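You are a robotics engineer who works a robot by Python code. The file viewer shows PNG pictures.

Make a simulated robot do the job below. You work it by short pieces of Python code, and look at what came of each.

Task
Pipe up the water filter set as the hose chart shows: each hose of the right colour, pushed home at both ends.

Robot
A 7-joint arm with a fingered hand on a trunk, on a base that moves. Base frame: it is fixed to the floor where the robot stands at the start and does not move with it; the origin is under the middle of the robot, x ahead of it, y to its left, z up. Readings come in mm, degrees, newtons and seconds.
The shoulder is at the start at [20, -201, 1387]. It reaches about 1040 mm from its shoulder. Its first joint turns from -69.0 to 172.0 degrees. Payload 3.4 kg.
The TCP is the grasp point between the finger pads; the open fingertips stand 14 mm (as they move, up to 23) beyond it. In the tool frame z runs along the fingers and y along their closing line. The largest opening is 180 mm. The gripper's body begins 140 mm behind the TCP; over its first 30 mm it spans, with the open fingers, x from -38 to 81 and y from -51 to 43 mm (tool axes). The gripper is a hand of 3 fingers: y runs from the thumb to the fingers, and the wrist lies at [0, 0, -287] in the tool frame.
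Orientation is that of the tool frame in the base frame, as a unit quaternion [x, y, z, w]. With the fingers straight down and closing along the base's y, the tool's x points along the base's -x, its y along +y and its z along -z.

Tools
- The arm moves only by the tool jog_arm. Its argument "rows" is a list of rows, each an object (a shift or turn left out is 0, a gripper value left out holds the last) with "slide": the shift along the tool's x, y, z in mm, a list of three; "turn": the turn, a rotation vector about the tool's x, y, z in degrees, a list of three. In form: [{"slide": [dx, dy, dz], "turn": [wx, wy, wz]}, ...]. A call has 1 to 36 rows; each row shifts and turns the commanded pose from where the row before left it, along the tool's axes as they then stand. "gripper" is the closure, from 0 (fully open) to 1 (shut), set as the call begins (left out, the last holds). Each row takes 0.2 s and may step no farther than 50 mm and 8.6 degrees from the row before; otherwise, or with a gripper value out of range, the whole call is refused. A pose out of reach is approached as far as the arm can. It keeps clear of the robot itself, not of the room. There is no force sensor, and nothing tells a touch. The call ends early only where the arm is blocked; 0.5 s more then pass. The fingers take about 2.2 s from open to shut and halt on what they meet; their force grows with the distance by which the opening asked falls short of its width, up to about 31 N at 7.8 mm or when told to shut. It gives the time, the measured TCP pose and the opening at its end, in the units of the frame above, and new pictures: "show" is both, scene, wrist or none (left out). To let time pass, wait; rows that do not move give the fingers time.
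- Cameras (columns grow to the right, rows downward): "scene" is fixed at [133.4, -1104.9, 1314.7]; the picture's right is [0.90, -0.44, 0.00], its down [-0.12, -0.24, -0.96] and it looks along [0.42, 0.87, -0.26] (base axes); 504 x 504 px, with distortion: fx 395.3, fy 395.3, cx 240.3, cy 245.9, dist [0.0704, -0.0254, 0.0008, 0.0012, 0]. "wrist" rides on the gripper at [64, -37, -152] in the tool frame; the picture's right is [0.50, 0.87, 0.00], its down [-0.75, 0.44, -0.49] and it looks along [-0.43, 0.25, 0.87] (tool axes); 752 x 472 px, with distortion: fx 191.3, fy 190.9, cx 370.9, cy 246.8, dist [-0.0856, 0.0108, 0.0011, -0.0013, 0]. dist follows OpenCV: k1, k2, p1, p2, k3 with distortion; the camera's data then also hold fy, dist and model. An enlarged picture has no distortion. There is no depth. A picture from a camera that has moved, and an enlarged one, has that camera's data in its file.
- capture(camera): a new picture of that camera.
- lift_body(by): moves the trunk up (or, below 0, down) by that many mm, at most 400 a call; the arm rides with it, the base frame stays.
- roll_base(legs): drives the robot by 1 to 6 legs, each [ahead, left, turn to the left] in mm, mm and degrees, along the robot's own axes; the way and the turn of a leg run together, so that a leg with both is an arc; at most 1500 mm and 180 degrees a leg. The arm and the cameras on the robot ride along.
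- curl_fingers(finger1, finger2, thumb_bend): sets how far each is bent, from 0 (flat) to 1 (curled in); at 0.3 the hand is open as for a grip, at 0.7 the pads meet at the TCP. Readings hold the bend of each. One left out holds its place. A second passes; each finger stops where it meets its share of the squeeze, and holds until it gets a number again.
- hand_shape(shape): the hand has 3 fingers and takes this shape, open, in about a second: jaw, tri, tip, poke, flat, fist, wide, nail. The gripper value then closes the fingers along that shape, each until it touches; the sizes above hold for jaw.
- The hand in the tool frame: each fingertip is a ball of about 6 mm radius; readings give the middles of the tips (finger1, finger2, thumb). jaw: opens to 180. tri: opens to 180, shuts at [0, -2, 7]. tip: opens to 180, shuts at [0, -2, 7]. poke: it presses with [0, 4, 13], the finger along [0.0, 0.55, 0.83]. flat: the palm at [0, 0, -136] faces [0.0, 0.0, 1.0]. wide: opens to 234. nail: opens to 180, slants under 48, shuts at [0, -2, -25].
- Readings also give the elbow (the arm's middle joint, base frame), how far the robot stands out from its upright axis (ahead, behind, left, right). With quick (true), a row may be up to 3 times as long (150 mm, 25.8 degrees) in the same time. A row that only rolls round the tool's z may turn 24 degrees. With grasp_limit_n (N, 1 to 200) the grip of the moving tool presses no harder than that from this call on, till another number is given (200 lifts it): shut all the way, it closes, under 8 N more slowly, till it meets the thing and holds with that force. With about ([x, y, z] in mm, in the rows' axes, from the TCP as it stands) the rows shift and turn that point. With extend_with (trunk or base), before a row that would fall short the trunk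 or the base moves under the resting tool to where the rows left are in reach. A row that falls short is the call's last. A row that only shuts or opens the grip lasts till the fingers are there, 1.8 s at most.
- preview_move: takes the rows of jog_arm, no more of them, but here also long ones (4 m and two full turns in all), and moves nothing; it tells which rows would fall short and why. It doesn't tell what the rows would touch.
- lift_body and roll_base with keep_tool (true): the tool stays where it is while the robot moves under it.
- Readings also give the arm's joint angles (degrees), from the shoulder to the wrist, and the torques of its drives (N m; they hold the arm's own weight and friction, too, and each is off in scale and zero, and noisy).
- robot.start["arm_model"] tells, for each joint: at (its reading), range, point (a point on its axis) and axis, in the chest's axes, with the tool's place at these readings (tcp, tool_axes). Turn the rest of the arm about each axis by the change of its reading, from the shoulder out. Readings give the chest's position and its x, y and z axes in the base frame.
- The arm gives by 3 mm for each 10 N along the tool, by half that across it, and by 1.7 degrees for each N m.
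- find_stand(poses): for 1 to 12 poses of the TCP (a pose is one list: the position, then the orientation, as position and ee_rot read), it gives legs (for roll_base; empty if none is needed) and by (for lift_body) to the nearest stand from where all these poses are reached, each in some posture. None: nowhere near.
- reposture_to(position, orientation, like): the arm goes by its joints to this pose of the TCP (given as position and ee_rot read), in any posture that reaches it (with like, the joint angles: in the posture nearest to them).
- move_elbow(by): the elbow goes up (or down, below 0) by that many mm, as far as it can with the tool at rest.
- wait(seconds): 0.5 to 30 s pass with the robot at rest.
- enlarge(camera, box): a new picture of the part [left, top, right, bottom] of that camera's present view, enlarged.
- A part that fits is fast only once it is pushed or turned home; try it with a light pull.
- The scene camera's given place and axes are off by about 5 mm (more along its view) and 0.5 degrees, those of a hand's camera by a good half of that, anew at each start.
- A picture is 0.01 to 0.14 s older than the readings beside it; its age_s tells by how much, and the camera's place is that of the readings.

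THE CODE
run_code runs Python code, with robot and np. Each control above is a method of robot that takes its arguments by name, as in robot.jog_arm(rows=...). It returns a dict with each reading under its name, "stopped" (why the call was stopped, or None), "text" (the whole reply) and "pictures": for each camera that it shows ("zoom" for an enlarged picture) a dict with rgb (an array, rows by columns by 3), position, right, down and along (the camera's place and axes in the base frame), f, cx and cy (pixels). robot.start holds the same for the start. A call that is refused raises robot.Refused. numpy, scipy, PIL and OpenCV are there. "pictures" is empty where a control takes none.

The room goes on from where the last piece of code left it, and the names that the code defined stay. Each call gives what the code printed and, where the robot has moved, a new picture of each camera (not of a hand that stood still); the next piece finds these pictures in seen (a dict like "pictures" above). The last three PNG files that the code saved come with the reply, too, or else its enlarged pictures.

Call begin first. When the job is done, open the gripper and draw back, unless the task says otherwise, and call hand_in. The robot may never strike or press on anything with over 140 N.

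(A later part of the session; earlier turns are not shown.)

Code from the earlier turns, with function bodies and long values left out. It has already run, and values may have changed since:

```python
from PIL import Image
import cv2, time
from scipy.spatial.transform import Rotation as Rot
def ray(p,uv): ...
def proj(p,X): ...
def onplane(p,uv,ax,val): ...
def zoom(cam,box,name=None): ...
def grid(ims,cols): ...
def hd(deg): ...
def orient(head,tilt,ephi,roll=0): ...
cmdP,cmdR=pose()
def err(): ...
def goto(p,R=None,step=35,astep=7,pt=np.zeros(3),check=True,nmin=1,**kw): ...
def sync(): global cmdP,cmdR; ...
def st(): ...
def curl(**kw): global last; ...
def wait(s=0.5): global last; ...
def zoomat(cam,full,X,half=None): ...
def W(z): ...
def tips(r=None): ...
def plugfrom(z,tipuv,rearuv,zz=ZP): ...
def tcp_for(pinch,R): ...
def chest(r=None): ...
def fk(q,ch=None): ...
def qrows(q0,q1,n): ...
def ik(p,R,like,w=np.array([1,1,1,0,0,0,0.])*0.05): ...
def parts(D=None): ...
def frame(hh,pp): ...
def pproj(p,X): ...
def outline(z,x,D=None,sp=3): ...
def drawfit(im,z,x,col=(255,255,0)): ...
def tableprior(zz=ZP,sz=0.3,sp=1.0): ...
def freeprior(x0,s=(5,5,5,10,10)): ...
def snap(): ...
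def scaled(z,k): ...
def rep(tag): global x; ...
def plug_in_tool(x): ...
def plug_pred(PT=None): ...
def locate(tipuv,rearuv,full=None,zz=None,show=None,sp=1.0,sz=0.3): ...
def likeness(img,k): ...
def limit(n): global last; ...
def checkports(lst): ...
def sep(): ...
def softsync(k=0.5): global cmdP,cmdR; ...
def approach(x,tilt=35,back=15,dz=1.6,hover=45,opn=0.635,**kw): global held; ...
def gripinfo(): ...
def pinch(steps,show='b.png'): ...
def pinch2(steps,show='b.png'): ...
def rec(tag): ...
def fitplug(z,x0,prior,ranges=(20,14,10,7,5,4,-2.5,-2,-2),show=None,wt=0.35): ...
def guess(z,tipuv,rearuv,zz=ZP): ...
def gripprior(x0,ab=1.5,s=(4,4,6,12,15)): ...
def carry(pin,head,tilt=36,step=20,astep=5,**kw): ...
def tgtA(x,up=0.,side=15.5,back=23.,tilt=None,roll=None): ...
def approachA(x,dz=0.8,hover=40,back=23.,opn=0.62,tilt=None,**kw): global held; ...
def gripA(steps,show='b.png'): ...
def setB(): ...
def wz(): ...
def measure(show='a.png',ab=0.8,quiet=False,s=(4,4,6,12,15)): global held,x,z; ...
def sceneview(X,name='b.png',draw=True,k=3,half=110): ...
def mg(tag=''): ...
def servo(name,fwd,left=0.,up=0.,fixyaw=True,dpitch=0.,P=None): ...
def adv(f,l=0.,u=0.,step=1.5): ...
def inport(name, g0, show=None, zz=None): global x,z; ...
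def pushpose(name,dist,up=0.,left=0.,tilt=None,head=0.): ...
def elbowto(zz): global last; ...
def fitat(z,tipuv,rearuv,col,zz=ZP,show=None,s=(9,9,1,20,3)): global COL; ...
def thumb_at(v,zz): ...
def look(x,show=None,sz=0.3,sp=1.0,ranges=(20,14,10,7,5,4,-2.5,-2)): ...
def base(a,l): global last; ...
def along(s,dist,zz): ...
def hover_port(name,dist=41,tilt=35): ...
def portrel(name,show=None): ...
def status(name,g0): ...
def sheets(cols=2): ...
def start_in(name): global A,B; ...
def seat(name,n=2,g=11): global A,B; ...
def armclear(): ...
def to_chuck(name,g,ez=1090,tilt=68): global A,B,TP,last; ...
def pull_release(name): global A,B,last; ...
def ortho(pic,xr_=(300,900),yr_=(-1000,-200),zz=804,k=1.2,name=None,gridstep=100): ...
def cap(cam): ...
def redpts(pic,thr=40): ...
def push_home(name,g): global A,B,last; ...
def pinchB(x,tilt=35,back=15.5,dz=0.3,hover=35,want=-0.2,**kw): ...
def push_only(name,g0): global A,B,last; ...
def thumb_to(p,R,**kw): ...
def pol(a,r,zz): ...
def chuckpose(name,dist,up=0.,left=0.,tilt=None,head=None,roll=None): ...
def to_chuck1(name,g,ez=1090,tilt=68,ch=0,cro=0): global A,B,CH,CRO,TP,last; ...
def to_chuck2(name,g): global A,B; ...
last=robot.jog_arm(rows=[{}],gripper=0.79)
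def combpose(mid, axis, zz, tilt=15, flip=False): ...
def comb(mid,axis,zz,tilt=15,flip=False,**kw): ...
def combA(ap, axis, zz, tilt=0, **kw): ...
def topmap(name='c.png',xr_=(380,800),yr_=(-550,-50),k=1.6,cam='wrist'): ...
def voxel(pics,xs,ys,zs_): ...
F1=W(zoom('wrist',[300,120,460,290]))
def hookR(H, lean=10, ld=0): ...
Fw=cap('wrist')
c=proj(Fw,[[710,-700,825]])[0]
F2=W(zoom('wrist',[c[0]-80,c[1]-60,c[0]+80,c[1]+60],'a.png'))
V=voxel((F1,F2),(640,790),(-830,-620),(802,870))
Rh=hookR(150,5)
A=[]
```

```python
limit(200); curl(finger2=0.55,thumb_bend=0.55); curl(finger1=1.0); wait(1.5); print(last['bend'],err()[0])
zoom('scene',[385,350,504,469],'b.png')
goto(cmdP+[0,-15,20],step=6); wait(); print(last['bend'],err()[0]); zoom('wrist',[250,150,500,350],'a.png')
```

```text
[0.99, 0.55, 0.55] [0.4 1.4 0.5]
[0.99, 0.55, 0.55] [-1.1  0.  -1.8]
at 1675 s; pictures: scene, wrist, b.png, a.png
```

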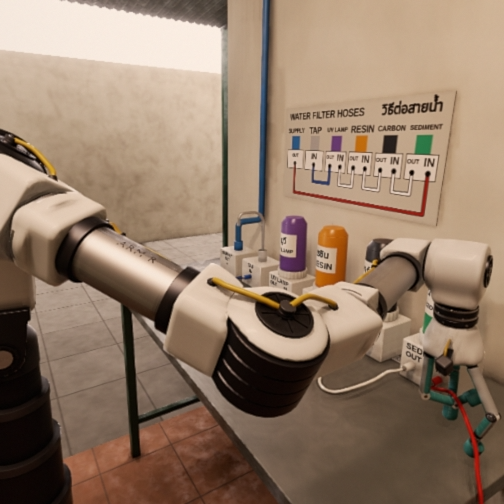

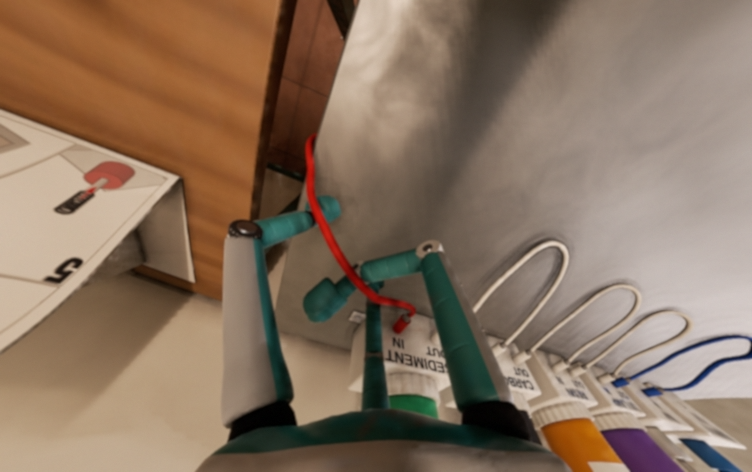

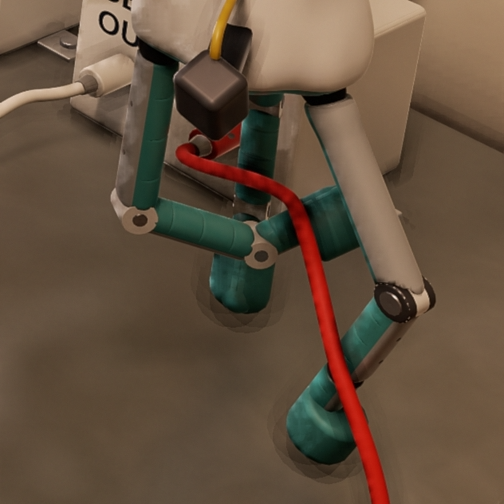

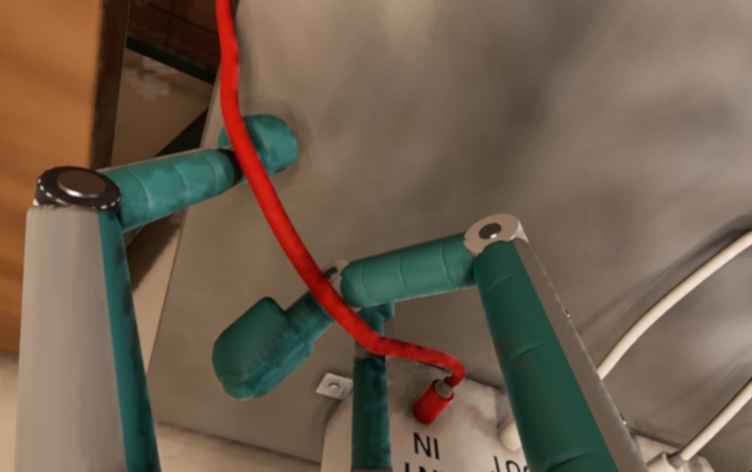

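```python
A=[]
def hk(p,H,lean=8,ld=0,step=10):
    goto(p,hookR(H,lean,ld),step=step,astep=4); wait(); print('err',err()[0].round(1),'q',last['joint angles'],'elb',last['elbow'],last['bend'])
    A.append(cv2.resize(cap('wrist')['rgb'][60:420,130:630],None,fx=1,fy=1))
hk([660,-785,850],145); hk([590,-815,850],130); hk([510,-828,850],120,12)
Image.fromarray(grid(A+A[-1:],2)).save('a.png')
```

```text
err [-1.3  1.1 -1.8] q [51.6, 57.3, -51.2, 90.0, 65.9, -86.5, -59.8] elb [254.6, -839.9, 1127.6] [0.99, 0.55, 0.55]
err [-1.1  1.  -0.7] q [43.5, 69.7, -48.7, 102.3, 70.3, -81.5, -42.5] elb [185.2, -883.3, 1155.6] [1.0, 0.55, 0.55]
err [-0.8  2.4 -0.8] q [31.3, 87.4, -48.8, 117.8, 71.8, -64.4, -26.5] elb [107.3, -913.0, 1230.0] [0.99, 0.55, 0.55]
at 1684 s; pictures: scene, wrist, a.png
```

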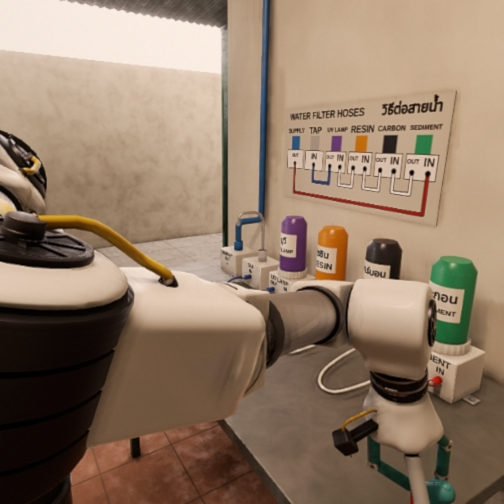

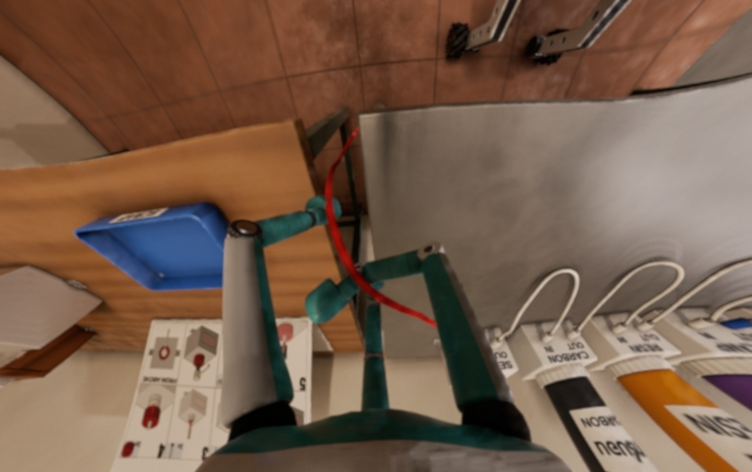

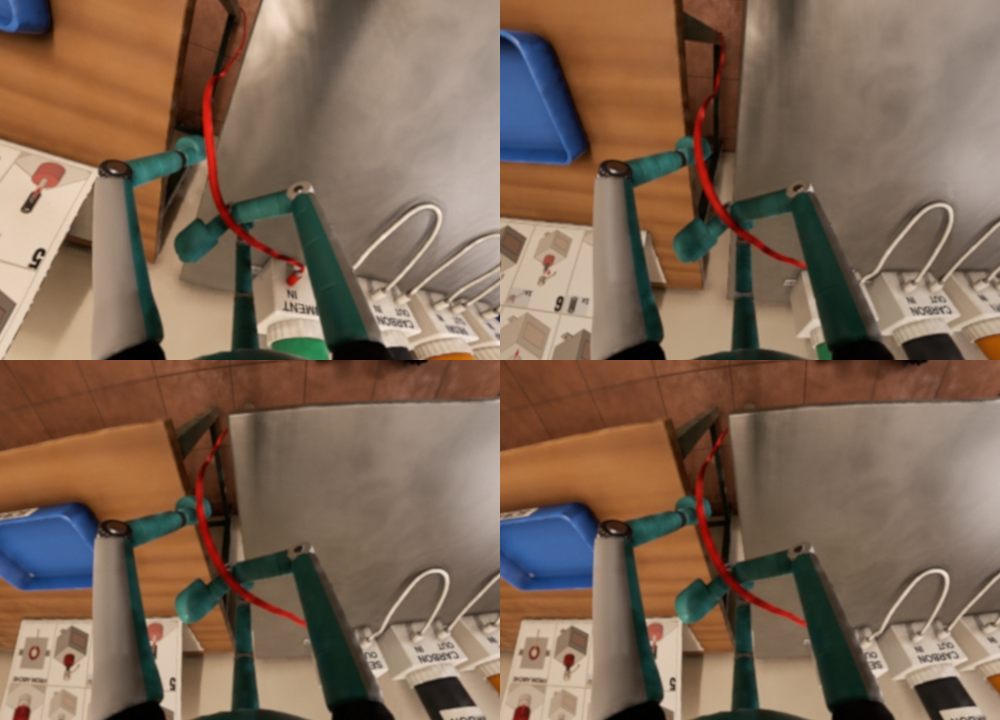

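```python
A=[]
for i in range(2):
    base(-70,0); wait(1.0); A.append(cap('wrist')['rgb'][40:400,130:630])
Image.fromarray(grid(A,2)).save('a.png'); print(last['joint torques'])
```

```text
[-30.8, -334.2, 0.1] None
t 1688.9 pos [438.0, -826.9, 851.2] err [0. 0. 0.] [0. 0. 0.] q [31.2, 87.8, -48.9, 118.0, 71.9, -64.0, -26.5] elb [33.7, -913.7, 1231.9]
[-105.4, -331.3, -0.1] None
t 1691.8 pos [369.5, -827.8, 849.6] err [0. 0. 0.] [0. 0. 0.] q [31.2, 87.8, -49.0, 118.0, 71.9, -63.8, -26.5] elb [-36.0, -913.7, 1230.9]
[10.25, 18.08, 10.25, 0.98, -0.93, 0.04, 0.01]
at 1693 s; pictures: scene, wrist, a.png
```

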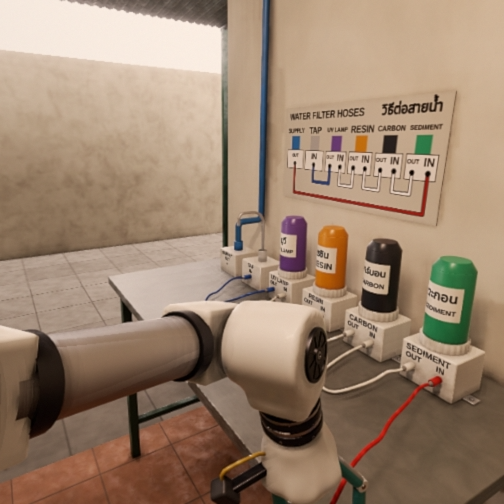

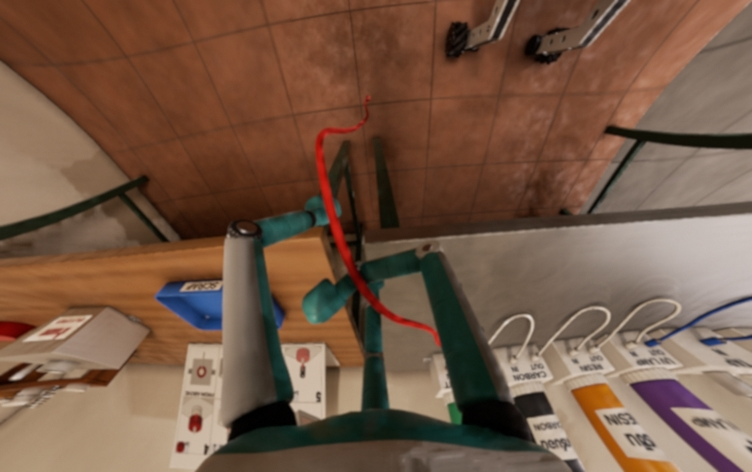

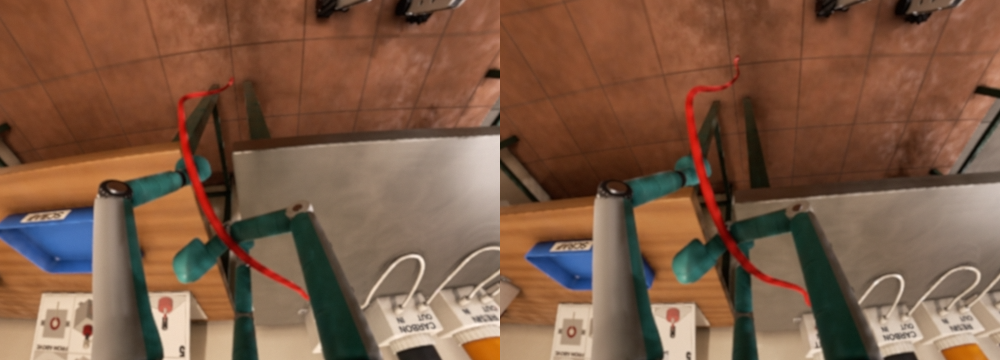

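```python
A=[]; sync()
hk([365,-740,900],105,12,step=12); hk([355,-620,960],85,15,step=12)
for i in range(2):
    base(-15,130); wait(0.5); A.append(cap('wrist')['rgb'][60:420,130:630])
Image.fromarray(grid(A,2)).save('a.png'); print(last['joint torques'])
```

```text
err [-0.1  1.3  0. ] q [35.2, 83.6, -44.9, 129.6, 70.0, -76.4, 0.6] elb [-17.9, -910.9, 1214.5] [1.0, 0.55, 0.55]
err [ 0.  -0.3 -2.1] q [42.7, 70.3, -42.8, 142.3, 67.1, -95.1, 37.7] elb [43.6, -887.4, 1159.0] [1.0, 0.55, 0.55]
[-116.4, -202.1, 0.1] None
t 1704.9 pos [338.2, -494.1, 959.3] err [0. 0. 0.] [0. 0. 0.] q [41.5, 72.3, -42.2, 141.9, 67.5, -92.8, 36.5] elb [19.5, -764.2, 1163.2]
[-131.8, -73.8, -0.1] None
t 1707.8 pos [322.2, -367.6, 958.8] err [0. 0. 0.] [0. 0. 0.] q [42.1, 71.3, -42.5, 142.2, 67.4, -94.0, 37.1] elb [6.1, -636.3, 1159.5]
[12.24, 10.08, 8.73, 2.05, -0.77, -0.11, 0.04]
at 1709 s; pictures: scene, wrist, a.png
```

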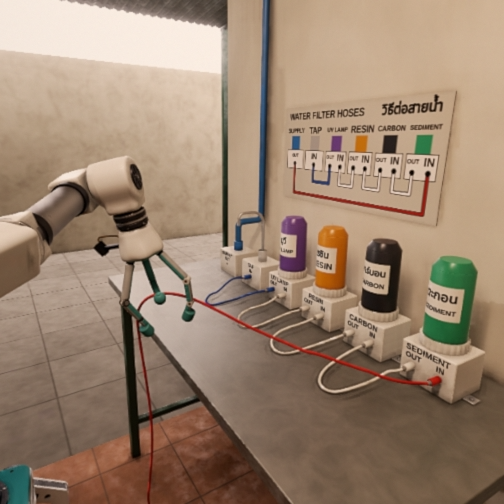

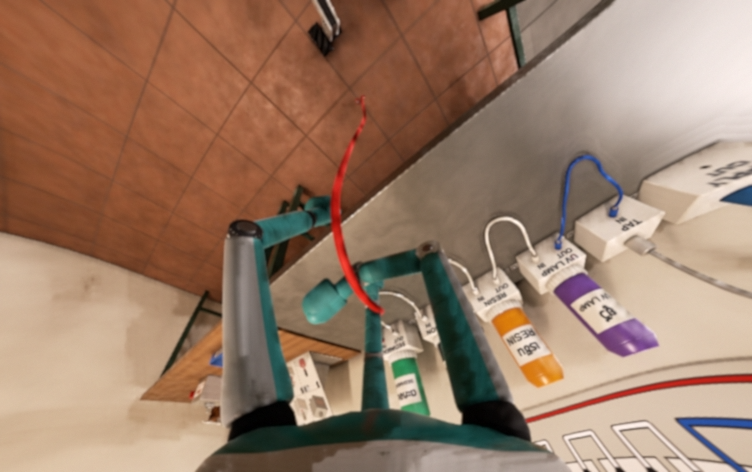

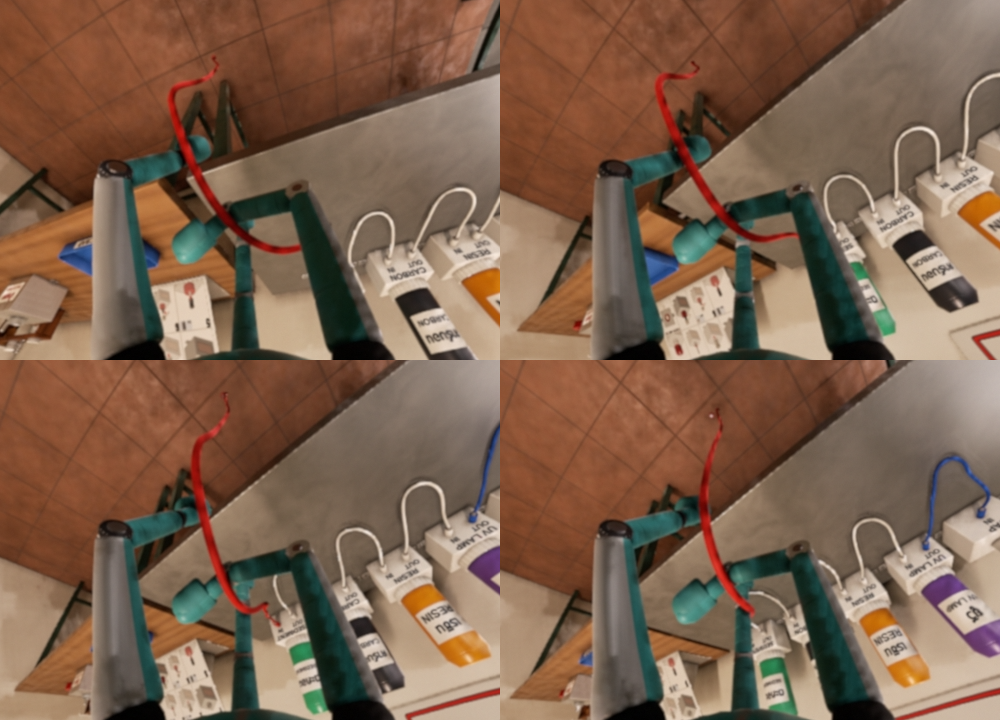

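```python
A=[]; sync()
hk(cmdP+[10,0,20],65,20,step=12)
for i in range(3):
    base(-12,130); wait(0.5); A.append(cv2.resize(cap('scene')['rgb'][150:504,0:492],(500,360)))
Image.fromarray(grid(A,2)).save('a.png'); print(last['joint torques'])
```

```text
err [-0.1 -9.6 -2.2] q [27.8, 61.9, -23.3, 144.3, 60.9, -103.3, 53.2] elb [7.2, -609.9, 1098.7] [1.0, 0.55, 0.55]
[-146.7, 50.6, -0.2] None
t 1717.2 pos [320.4, -240.9, 979.3] err [0. 0. 0.] [0. 0. 0.] q [26.3, 63.1, -21.9, 143.8, 61.5, -101.7, 52.4] elb [-12.4, -486.6, 1100.1]
[-162.0, 179.9, -0.1] None
t 1720.1 pos [308.9, -110.4, 978.1] err [0. 0. 0.] [0. 0. 0.] q [27.2, 62.4, -22.6, 144.0, 61.4, -102.5, 52.8] elb [-20.2, -354.3, 1098.5]
[-166.9, 306.4, 0.2] None
t 1723.0 pos [297.3, 19.7, 978.9] err [0. 0. 0.] [0. 0. 0.] q [26.8, 62.7, -22.3, 143.8, 61.3, -102.1, 52.5] elb [-34.0, -227.8, 1098.8]
[13.06, 10.98, 6.75, 2.3, -0.84, -0.17, 0.1]
at 1724 s; pictures: scene, wrist, a.png
```

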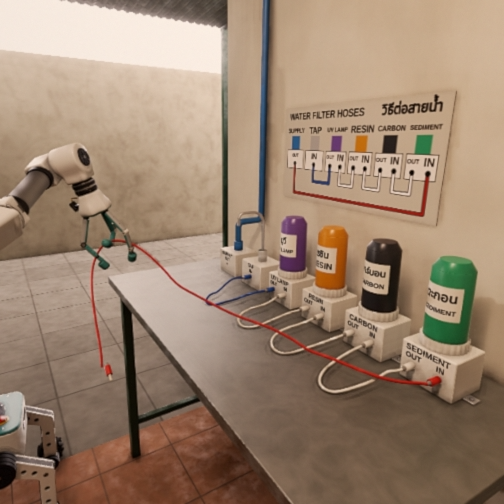

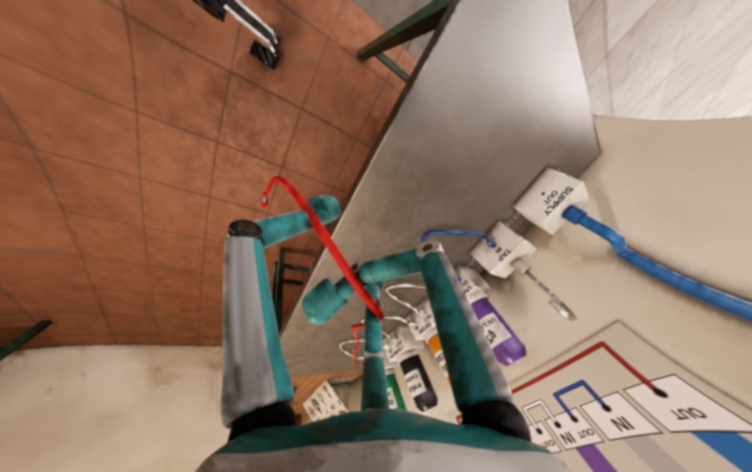

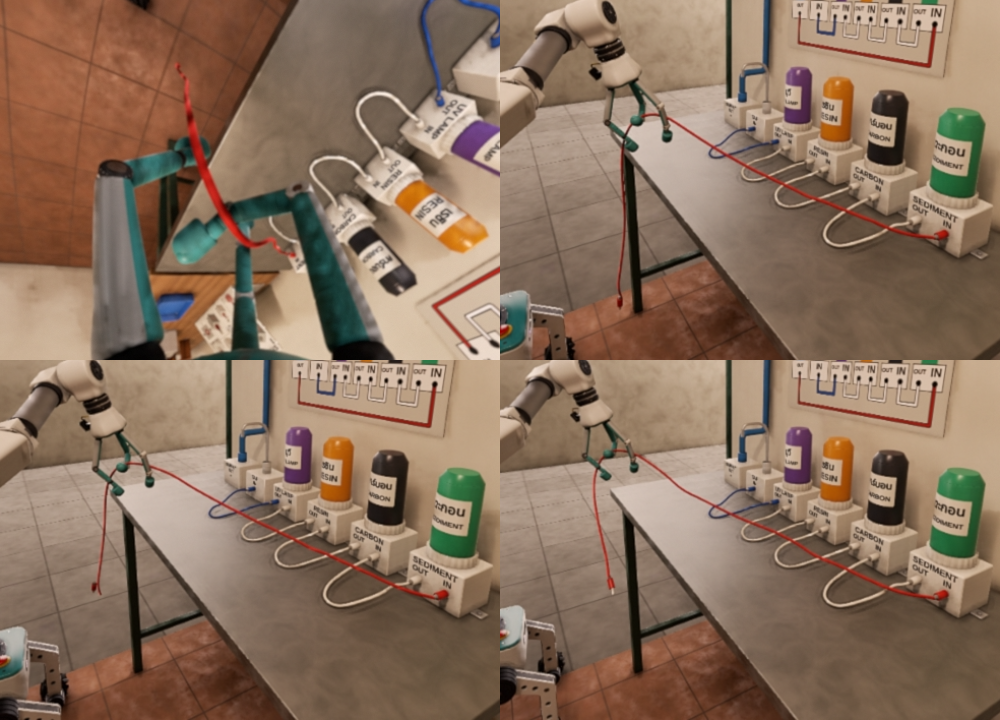

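```python
def redplug():
    Fs=cap('scene'); m=redpts(Fs); m[:, 200:]=False; v,u=np.nonzero(m); i=v.argmax(); return Fs,(u[i],v[i])
last=robot.lift_body(by=120); sync(); st(); print(last['stopped'])
base(0,100); wait(2)
Fs,uv=redplug(); print(uv,onplane(Fs,uv,1,cmdP[1]+60).round(0))
zoom('scene',[40,150,260,370],'a.png')
```

```text
t 1729.9 pos [298.1, 19.1, 1096.9] err [0. 0. 0.] [0. 0. 0.] q [31.2, 64.3, -28.8, 142.8, 62.3, -100.2, 54.5] elb [-32.6, -229.2, 1232.3]
None
[-167.2, 411.6, -0.1] None
t 1732.0 pos [300.6, 148.5, 1103.9] err [0. 0. 0.] [0. 0. 0.] q [30.3, 65.7, -28.5, 142.4, 62.5, -98.1, 53.8] elb [-36.4, -130.9, 1239.6]
(np.int64(0), np.int64(407)) [-64. 208. 488.]
at 1734 s; pictures: scene, wrist, a.png
```

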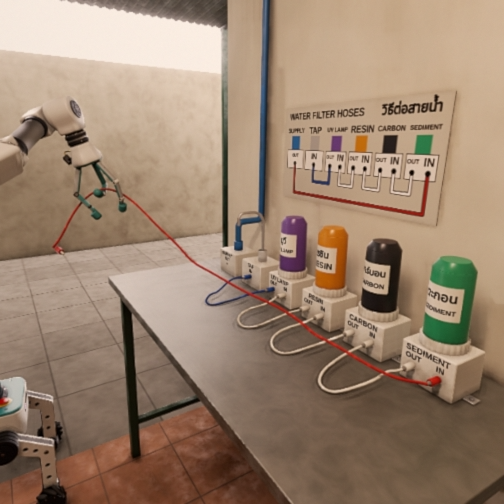

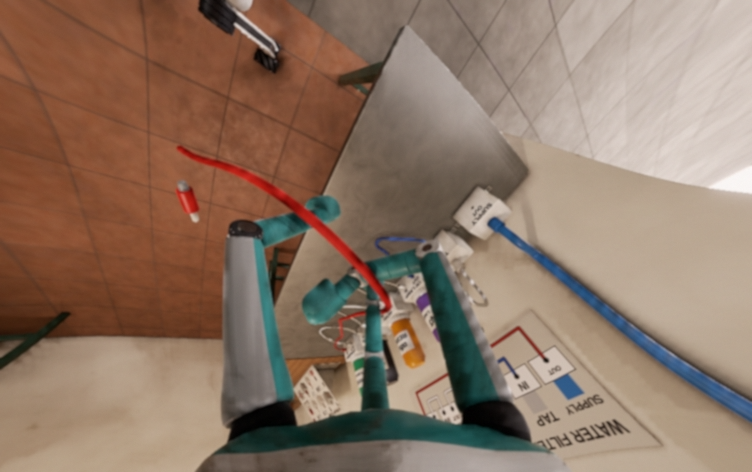

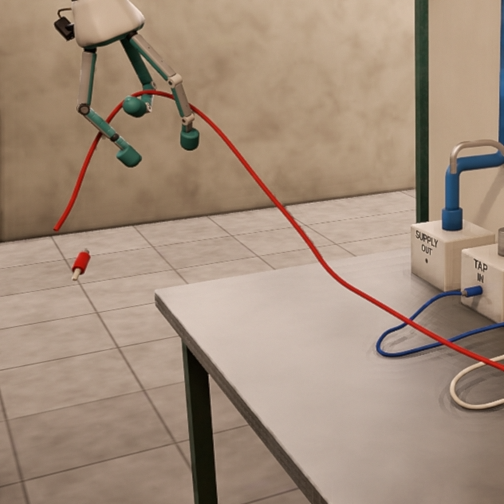

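```python
A=[]
for i in range(6):
    wait(0.5 if i<3 else 2.0); A.append(zoom('scene',[30,160,160,290])['rgb'][::2,::2]); print(last['t'])
Image.fromarray(cv2.resize(grid(A,3),None,fx=1.5,fy=1.5)).save('a.png')
```

```text
1738.9
1739.6
1740.3
1742.5
1744.7
1746.7
at 1747 s; pictures: scene, wrist, a.png
```

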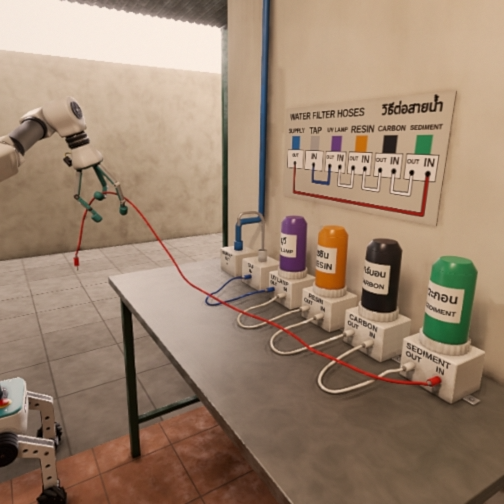

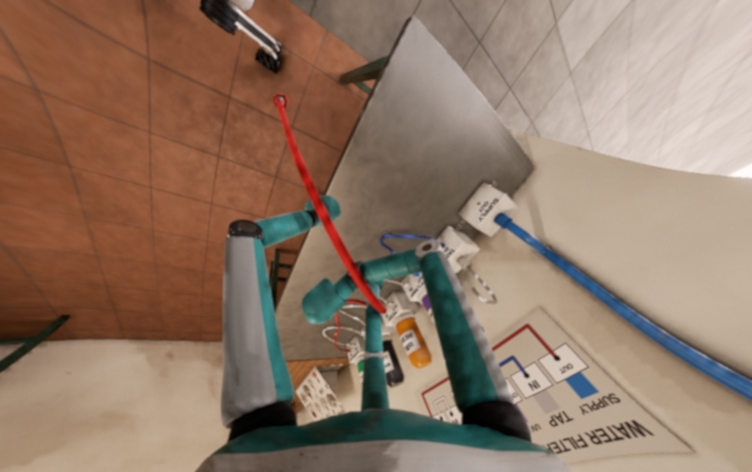

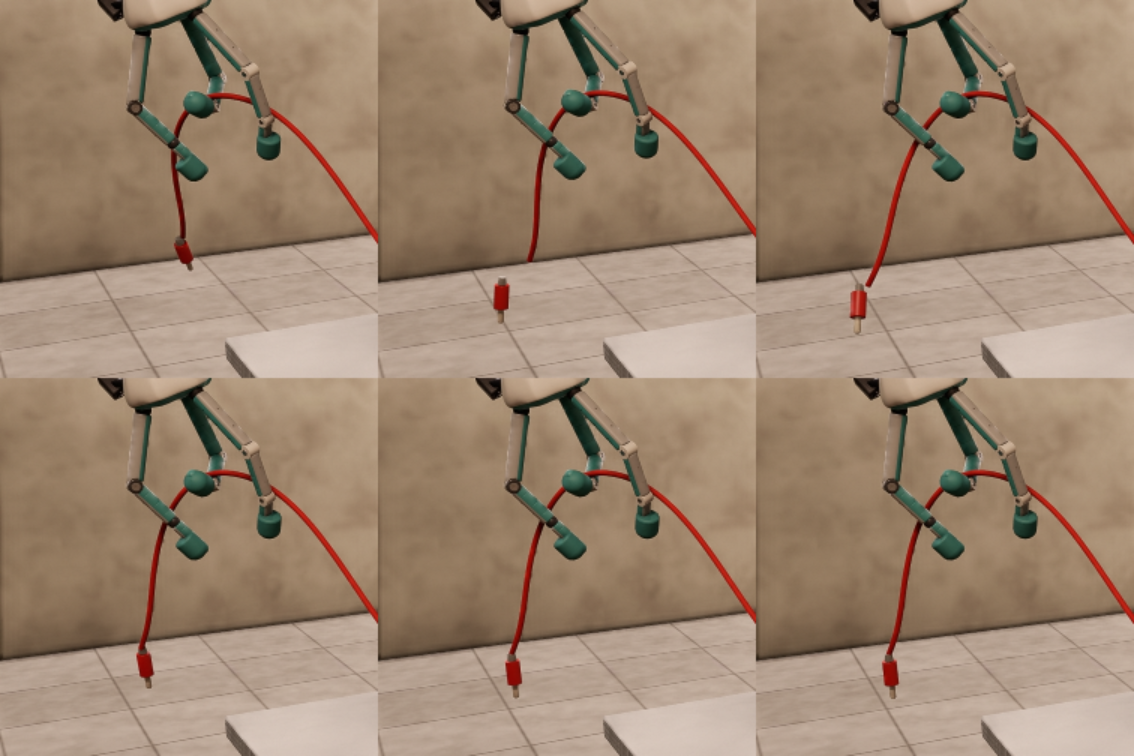

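```python
Fs=cap('scene'); Fw=cap('wrist')
def tri2(p1,uv1,p2,uv2):
    o1,d1=ray(p1,uv1); o2,d2=ray(p2,uv2); t=np.linalg.lstsq(np.c_[d1,-d2],o2-o1,rcond=None)[0]; return (o1+t[0]*d1+o2+t[1]*d2)/2
print(tri2(Fs,(77,261),Fw,(280,101)).round(0),cmdP)
A=[]; sync()
hk([430,200,1085],55,20,step=6); hk([560,235,1060],55,20,step=6); wait(2); st()
zoom('scene',[80,160,300,380],'a.png')
```

```text
[192. 170. 943.] [ 300.6  148.5 1103.9]
err [-0.5  1.9 -0.8] q [52.1, 44.0, -49.4, 120.3, 53.2, -102.7, 62.0] elb [96.3, -39.2, 1209.3] [1.0, 0.55, 0.55]
err [0.3 1.2 0.7] q [60.9, 29.1, -55.1, 90.2, 48.1, -94.2, 50.7] elb [165.6, 50.4, 1222.6] [1.0, 0.55, 0.55]
t 1761.4 pos [560.3, 236.0, 1060.7] err [0.3 1.  0.7] [-0.17 -0.13  0.11] q [60.9, 29.1, -55.1, 90.2, 48.1, -94.2, 50.7] elb [165.6, 50.4, 1222.6]
at 1761 s; pictures: scene, wrist, a.png
```

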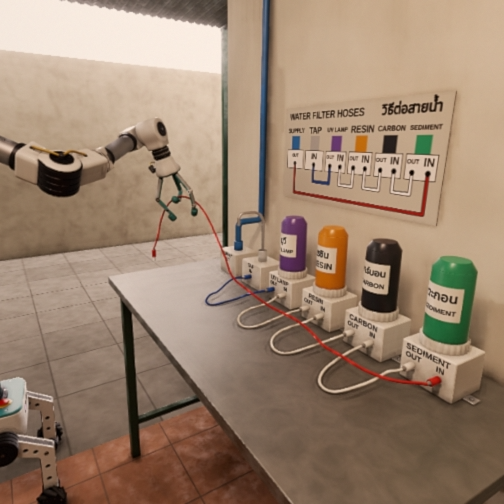

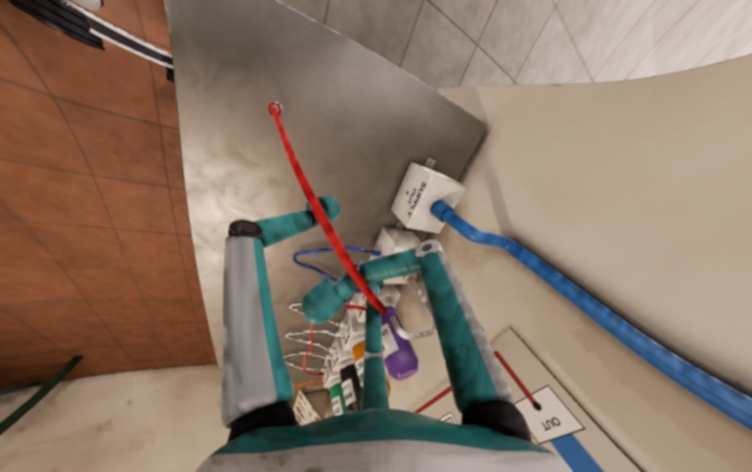

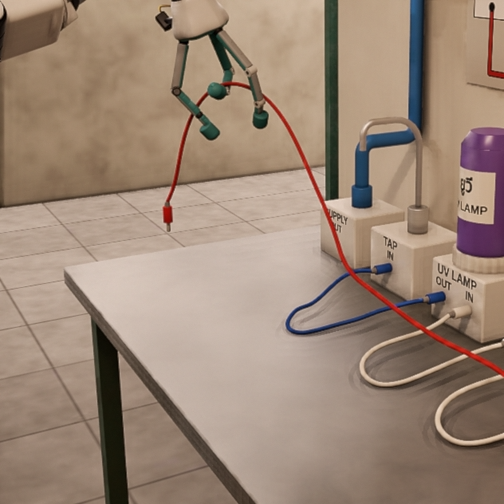

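```python
A=[]
hk([585,240,1000],15,18,step=6); wait(1.5); st()
zoom('scene',[80,160,300,380],'a.png')
```

```text
err [ 1.  -0.3  0.1] q [56.4, 21.4, -49.9, 77.5, 40.8, -91.1, 82.8] elb [170.4, 95.2, 1193.5] [1.0, 0.55, 0.55]
t 1766.3 pos [585.9, 239.7, 1000.2] err [ 0.9 -0.3  0.2] [-0.21  0.11  0.1 ] q [56.4, 21.4, -49.9, 77.6, 40.8, -91.1, 82.8] elb [170.4, 95.2, 1193.5]
at 1766 s; pictures: scene, wrist, a.png
```

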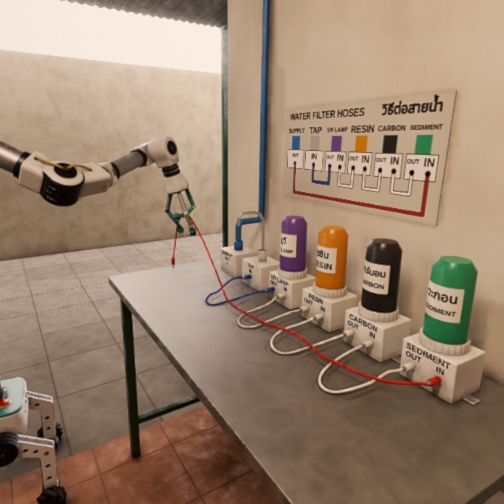

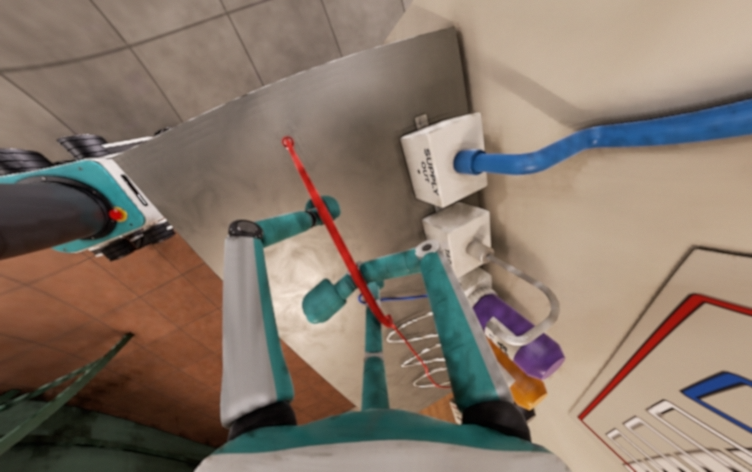

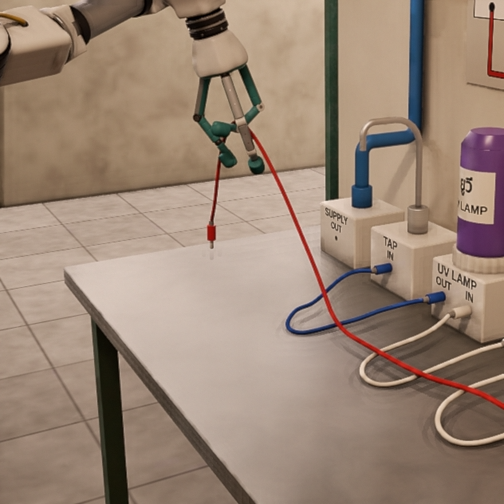

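```python
A=[];B=[]
def hk2(*a,**k):
    hk(*a,**k); B.append(zoom('scene',[90,170,310,390])['rgb'])
hk2([655,228,1000],10,18,step=6); wait(1.0)
hk2([635,226,968],5,18,step=5); hk2([570,225,930],-5,18,step=6); hk2([500,225,880],-15,18,step=6)
Image.fromarray(grid(B,2)).save('b.png')
```

```text
err [ 1.2 -1.   0. ] q [65.2, 13.2, -50.8, 52.4, 41.6, -82.1, 77.5] elb [206.1, 150.5, 1237.6] [1.0, 0.55, 0.55]
err [ 0.  -0.7  0.7] q [60.5, 15.8, -50.9, 59.0, 40.3, -81.9, 85.4] elb [188.5, 133.6, 1205.5] [1.0, 0.55, 0.55]
err [ 1.  -1.2 -0.2] q [48.4, 21.4, -46.5, 77.3, 35.3, -86.0, 100.2] elb [142.9, 96.1, 1148.2] [1.0, 0.55, 0.55]
err [ 1.  -0.6 -0.2] q [36.4, 25.0, -44.4, 89.9, 30.1, -86.6, 114.3] elb [80.3, 70.4, 1101.1] [1.0, 0.55, 0.55]
at 1782 s; pictures: scene, wrist, b.png
```

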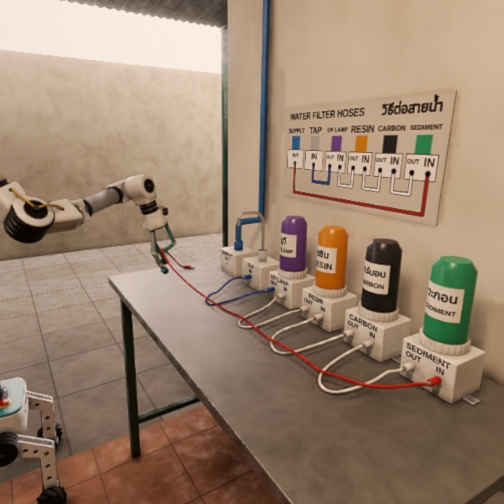

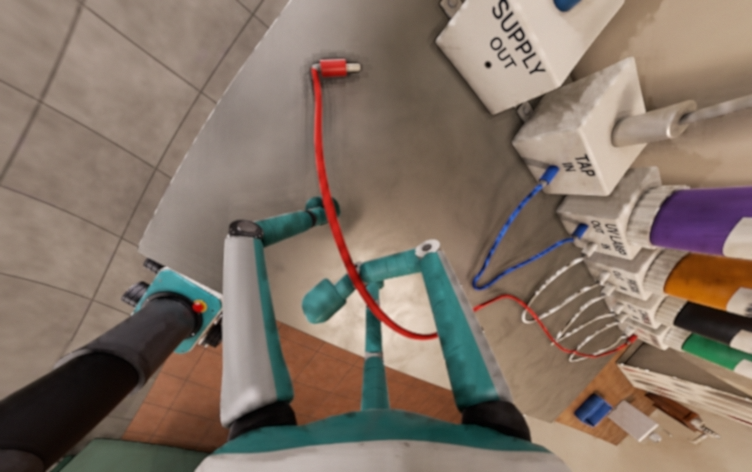

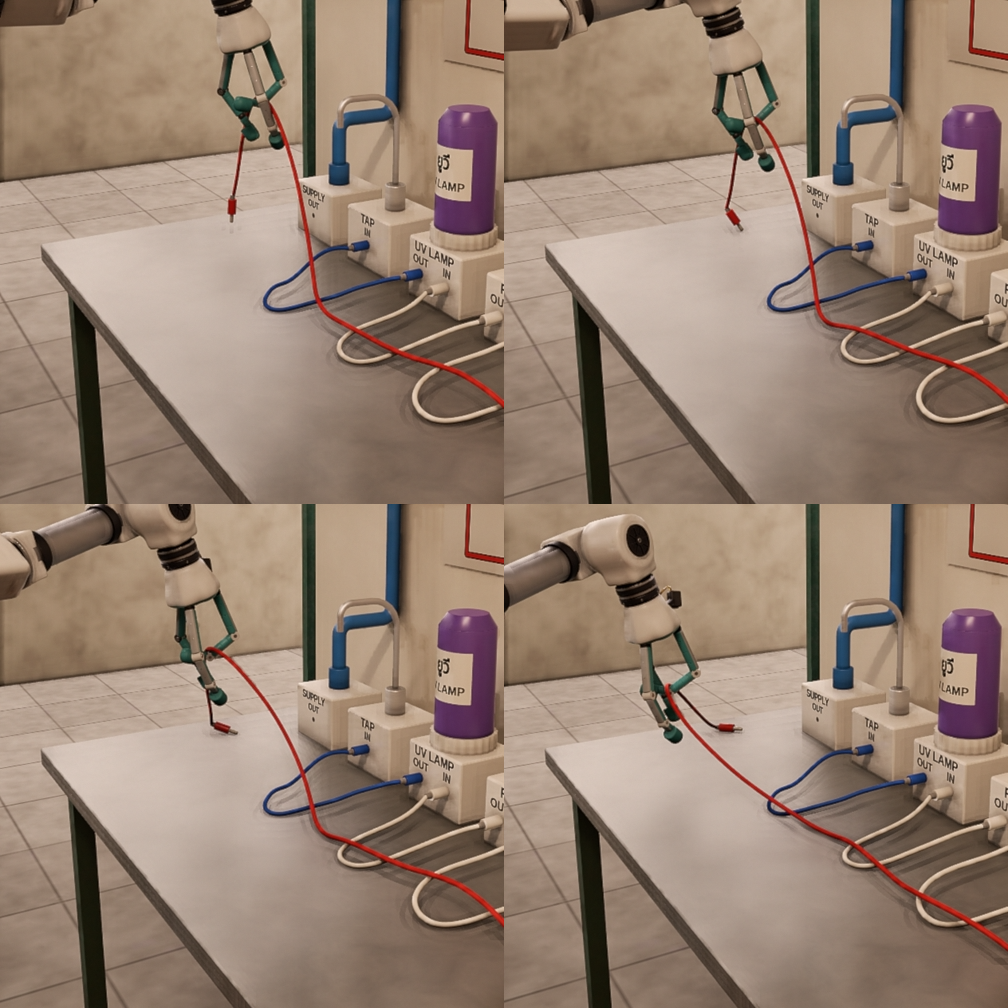

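```python
A=[];B=[]
hk2([462,205,836],-18,15,step=6); print(tips().round(0))
limit(8); curl(finger2=0.5,thumb_bend=0.5)
for b in (0.88,0.78,0.68):
    curl(finger1=b); wait(1.5); print(last['bend']); B.append(zoom('scene',[90,170,310,390])['rgb'])
Image.fromarray(grid(B,2)).save('b.png')
```

```text
err [0.5 1.5 2.6] q [31.3, 27.5, -43.6, 91.5, 30.7, -85.1, 116.8] elb [56.5, 53.7, 1084.2] [1.0, 0.55, 0.55]
[[404. 221. 895.]
 [436. 181. 823.]
 [457. 245. 830.]]
[0.88, 0.5, 0.5]
[0.78, 0.5, 0.5]
[0.68, 0.5, 0.5]
at 1795 s; pictures: scene, wrist, b.png
```

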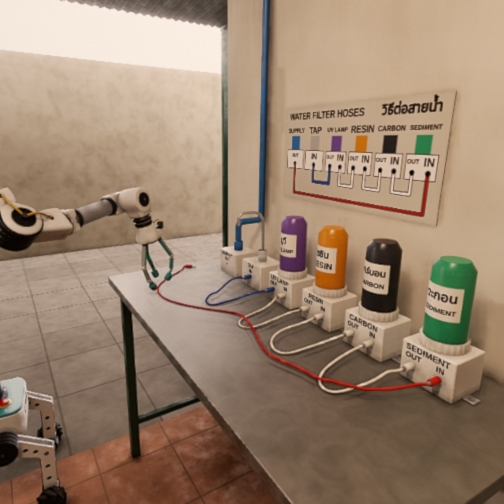

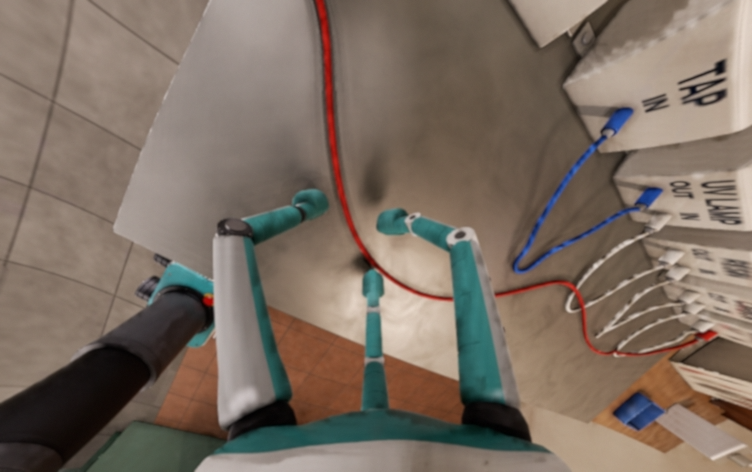

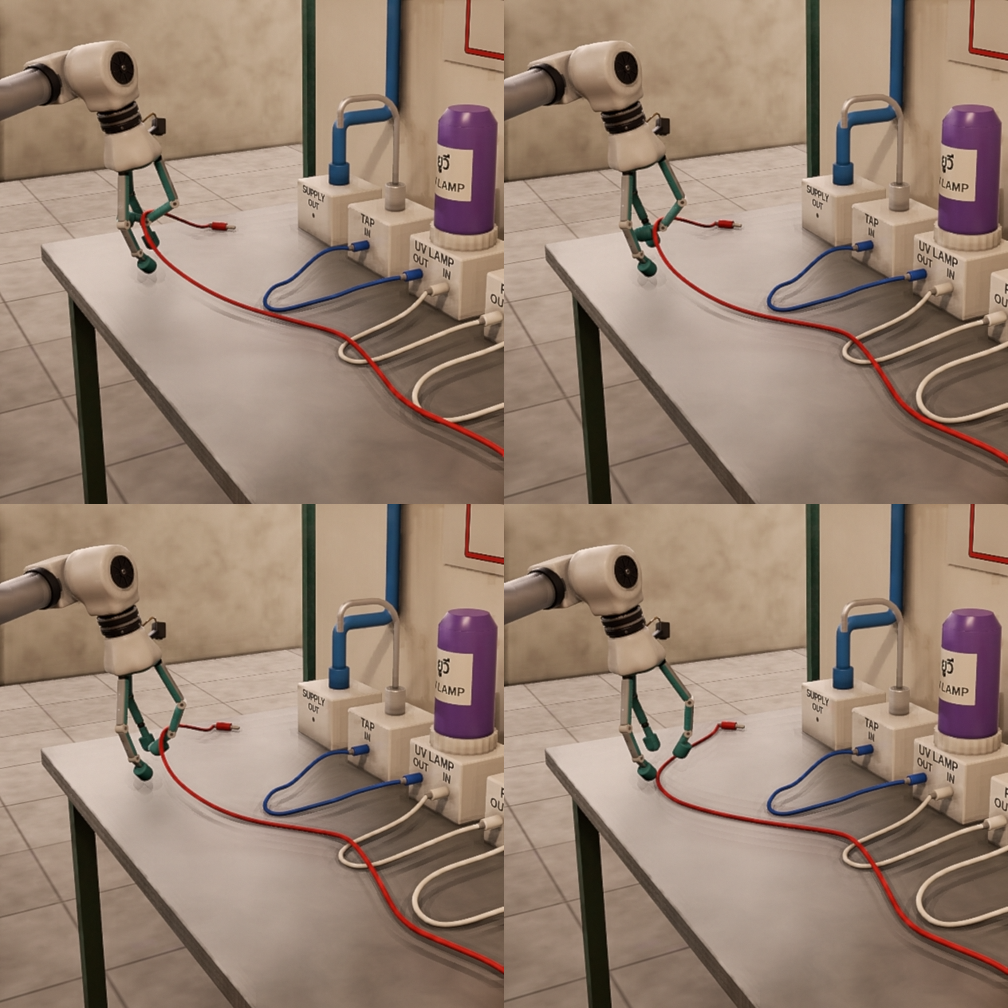

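```python
limit(200); curl(finger1=0.55); sync(); goto(cmdP+[0,0,200],orient(0,25,30)); 
last=robot.lift_body(by=-120); sync(); st(); print(last['chest'] if 'chest' in last else [k for k in last])
setB()
goto([430,200,930],orient(0,30,30))
base(150,100)
carry([570,340,870],-20,35); wait(); st(); checkports(['sup'])
z=W(zoom('wrist',[290,150,450,250],'a.png')); topmap('b.png',xr_=(380,780),yr_=(0,450),k=1.8)
```

```text
t 1799.7 pos [463.2, 206.6, 918.5] err [0. 0. 0.] [0. 0. 0.] q [32.9, 19.7, -24.7, 113.9, 21.6, -110.0, 91.5] elb [76.7, 95.8, 954.1]
['stopped', 'text', 't', 'position', 'ee_rot', 'finger_gap', 'shape', 'bend', 'fingertips', 'joint angles', 'joint torques', 'elbow', 'trunk travel left (down, up)', 'robot x, y, heading', 'stands out', 'chest position', 'chest axes', 'pictures']
[1.0, 0.63, 0.63]
[-15.3, 514.4, -0.0] None
t 1809.0 pos [580.0, 299.3, 927.1] err [0. 0. 0.] [0. 0. 0.] q [26.4, 21.8, -23.0, 124.1, 18.7, -109.2, 92.3] elb [189.6, 182.4, 939.0]
t 1811.0 pos [572.5, 340.2, 881.1] err [0.3  1.02 0.55] [-0.05 -0.17  0.24] q [21.6, 13.6, -34.3, 118.6, -6.2, -106.2, 111.2] elb [168.2, 239.7, 905.9]
{'sup': array([-0.01,  0.16,  0.29])}
at 1811 s; pictures: scene, wrist, a.png, b.png
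```

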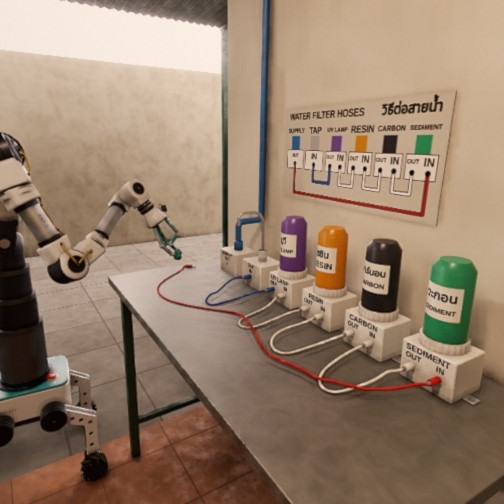

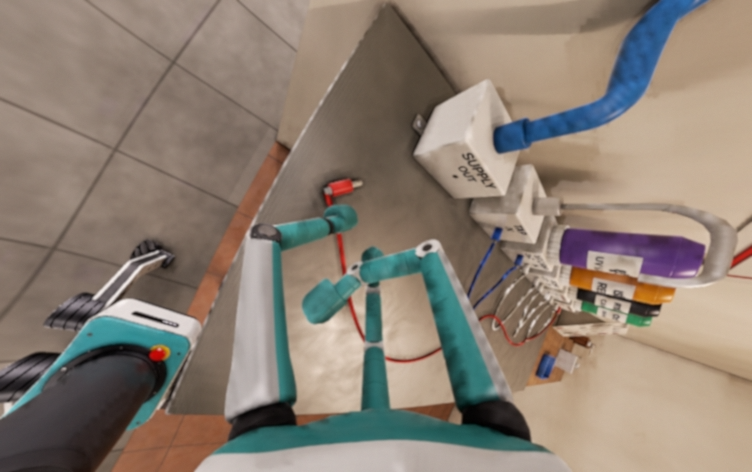

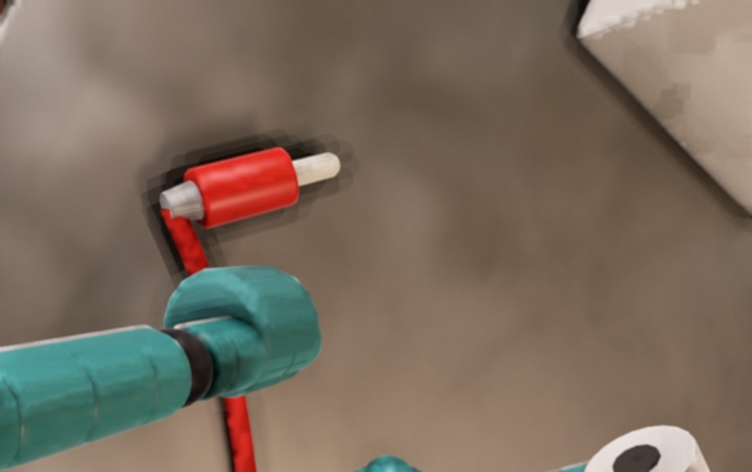

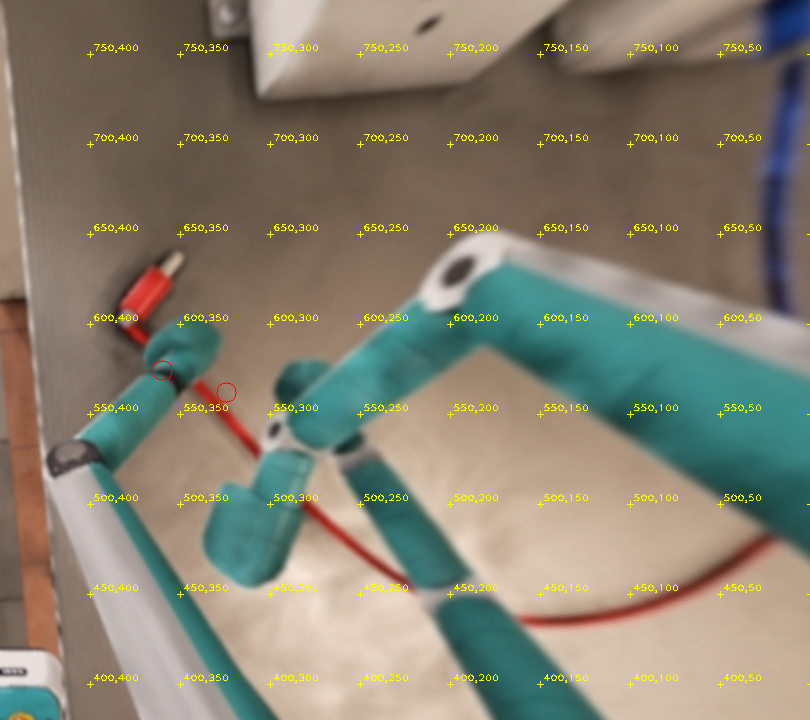

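```python
x=fitat(z,(339,163),(197,199),'red',show='b.png'); x[2]=808; x[4]=0.5
elbowto(1090); sync(); st()
carry(x[:3]-20*hd(x[3])+[0,0,45],x[3],35); wait(); st(); armclear()
if last['elbow'][2]<1040: elbowto(1090); st()
```

```text
red [624.43 361.33 808.45 -38.97  -0.28] {'n': 111, 'of': 111, 'med': 0.31}
t 1812.8 pos [572.6, 339.9, 880.8] err [0. 0. 0.] [0. 0. 0.] q [56.8, 43.7, -80.7, 124.5, 25.7, -95.9, 155.8] elb [262.4, 68.1, 1086.8]
t 1815.1 pos [612.7, 370.6, 865.2] err [ 2.   -1.82  1.65] [ 0.15 -0.03 -0.01] q [57.9, 28.6, -79.0, 107.7, 27.0, -106.1, 168.7] elb [309.0, 157.3, 1061.8]
arm pts z [1065. 1054. 1101. 1057.] x [313. 369. 483. 508.] q [57.9, 28.6, -79.0, 107.7, 27.0, -106.1, 168.7]
at 1815 s; pictures: scene, wrist, b.png
```

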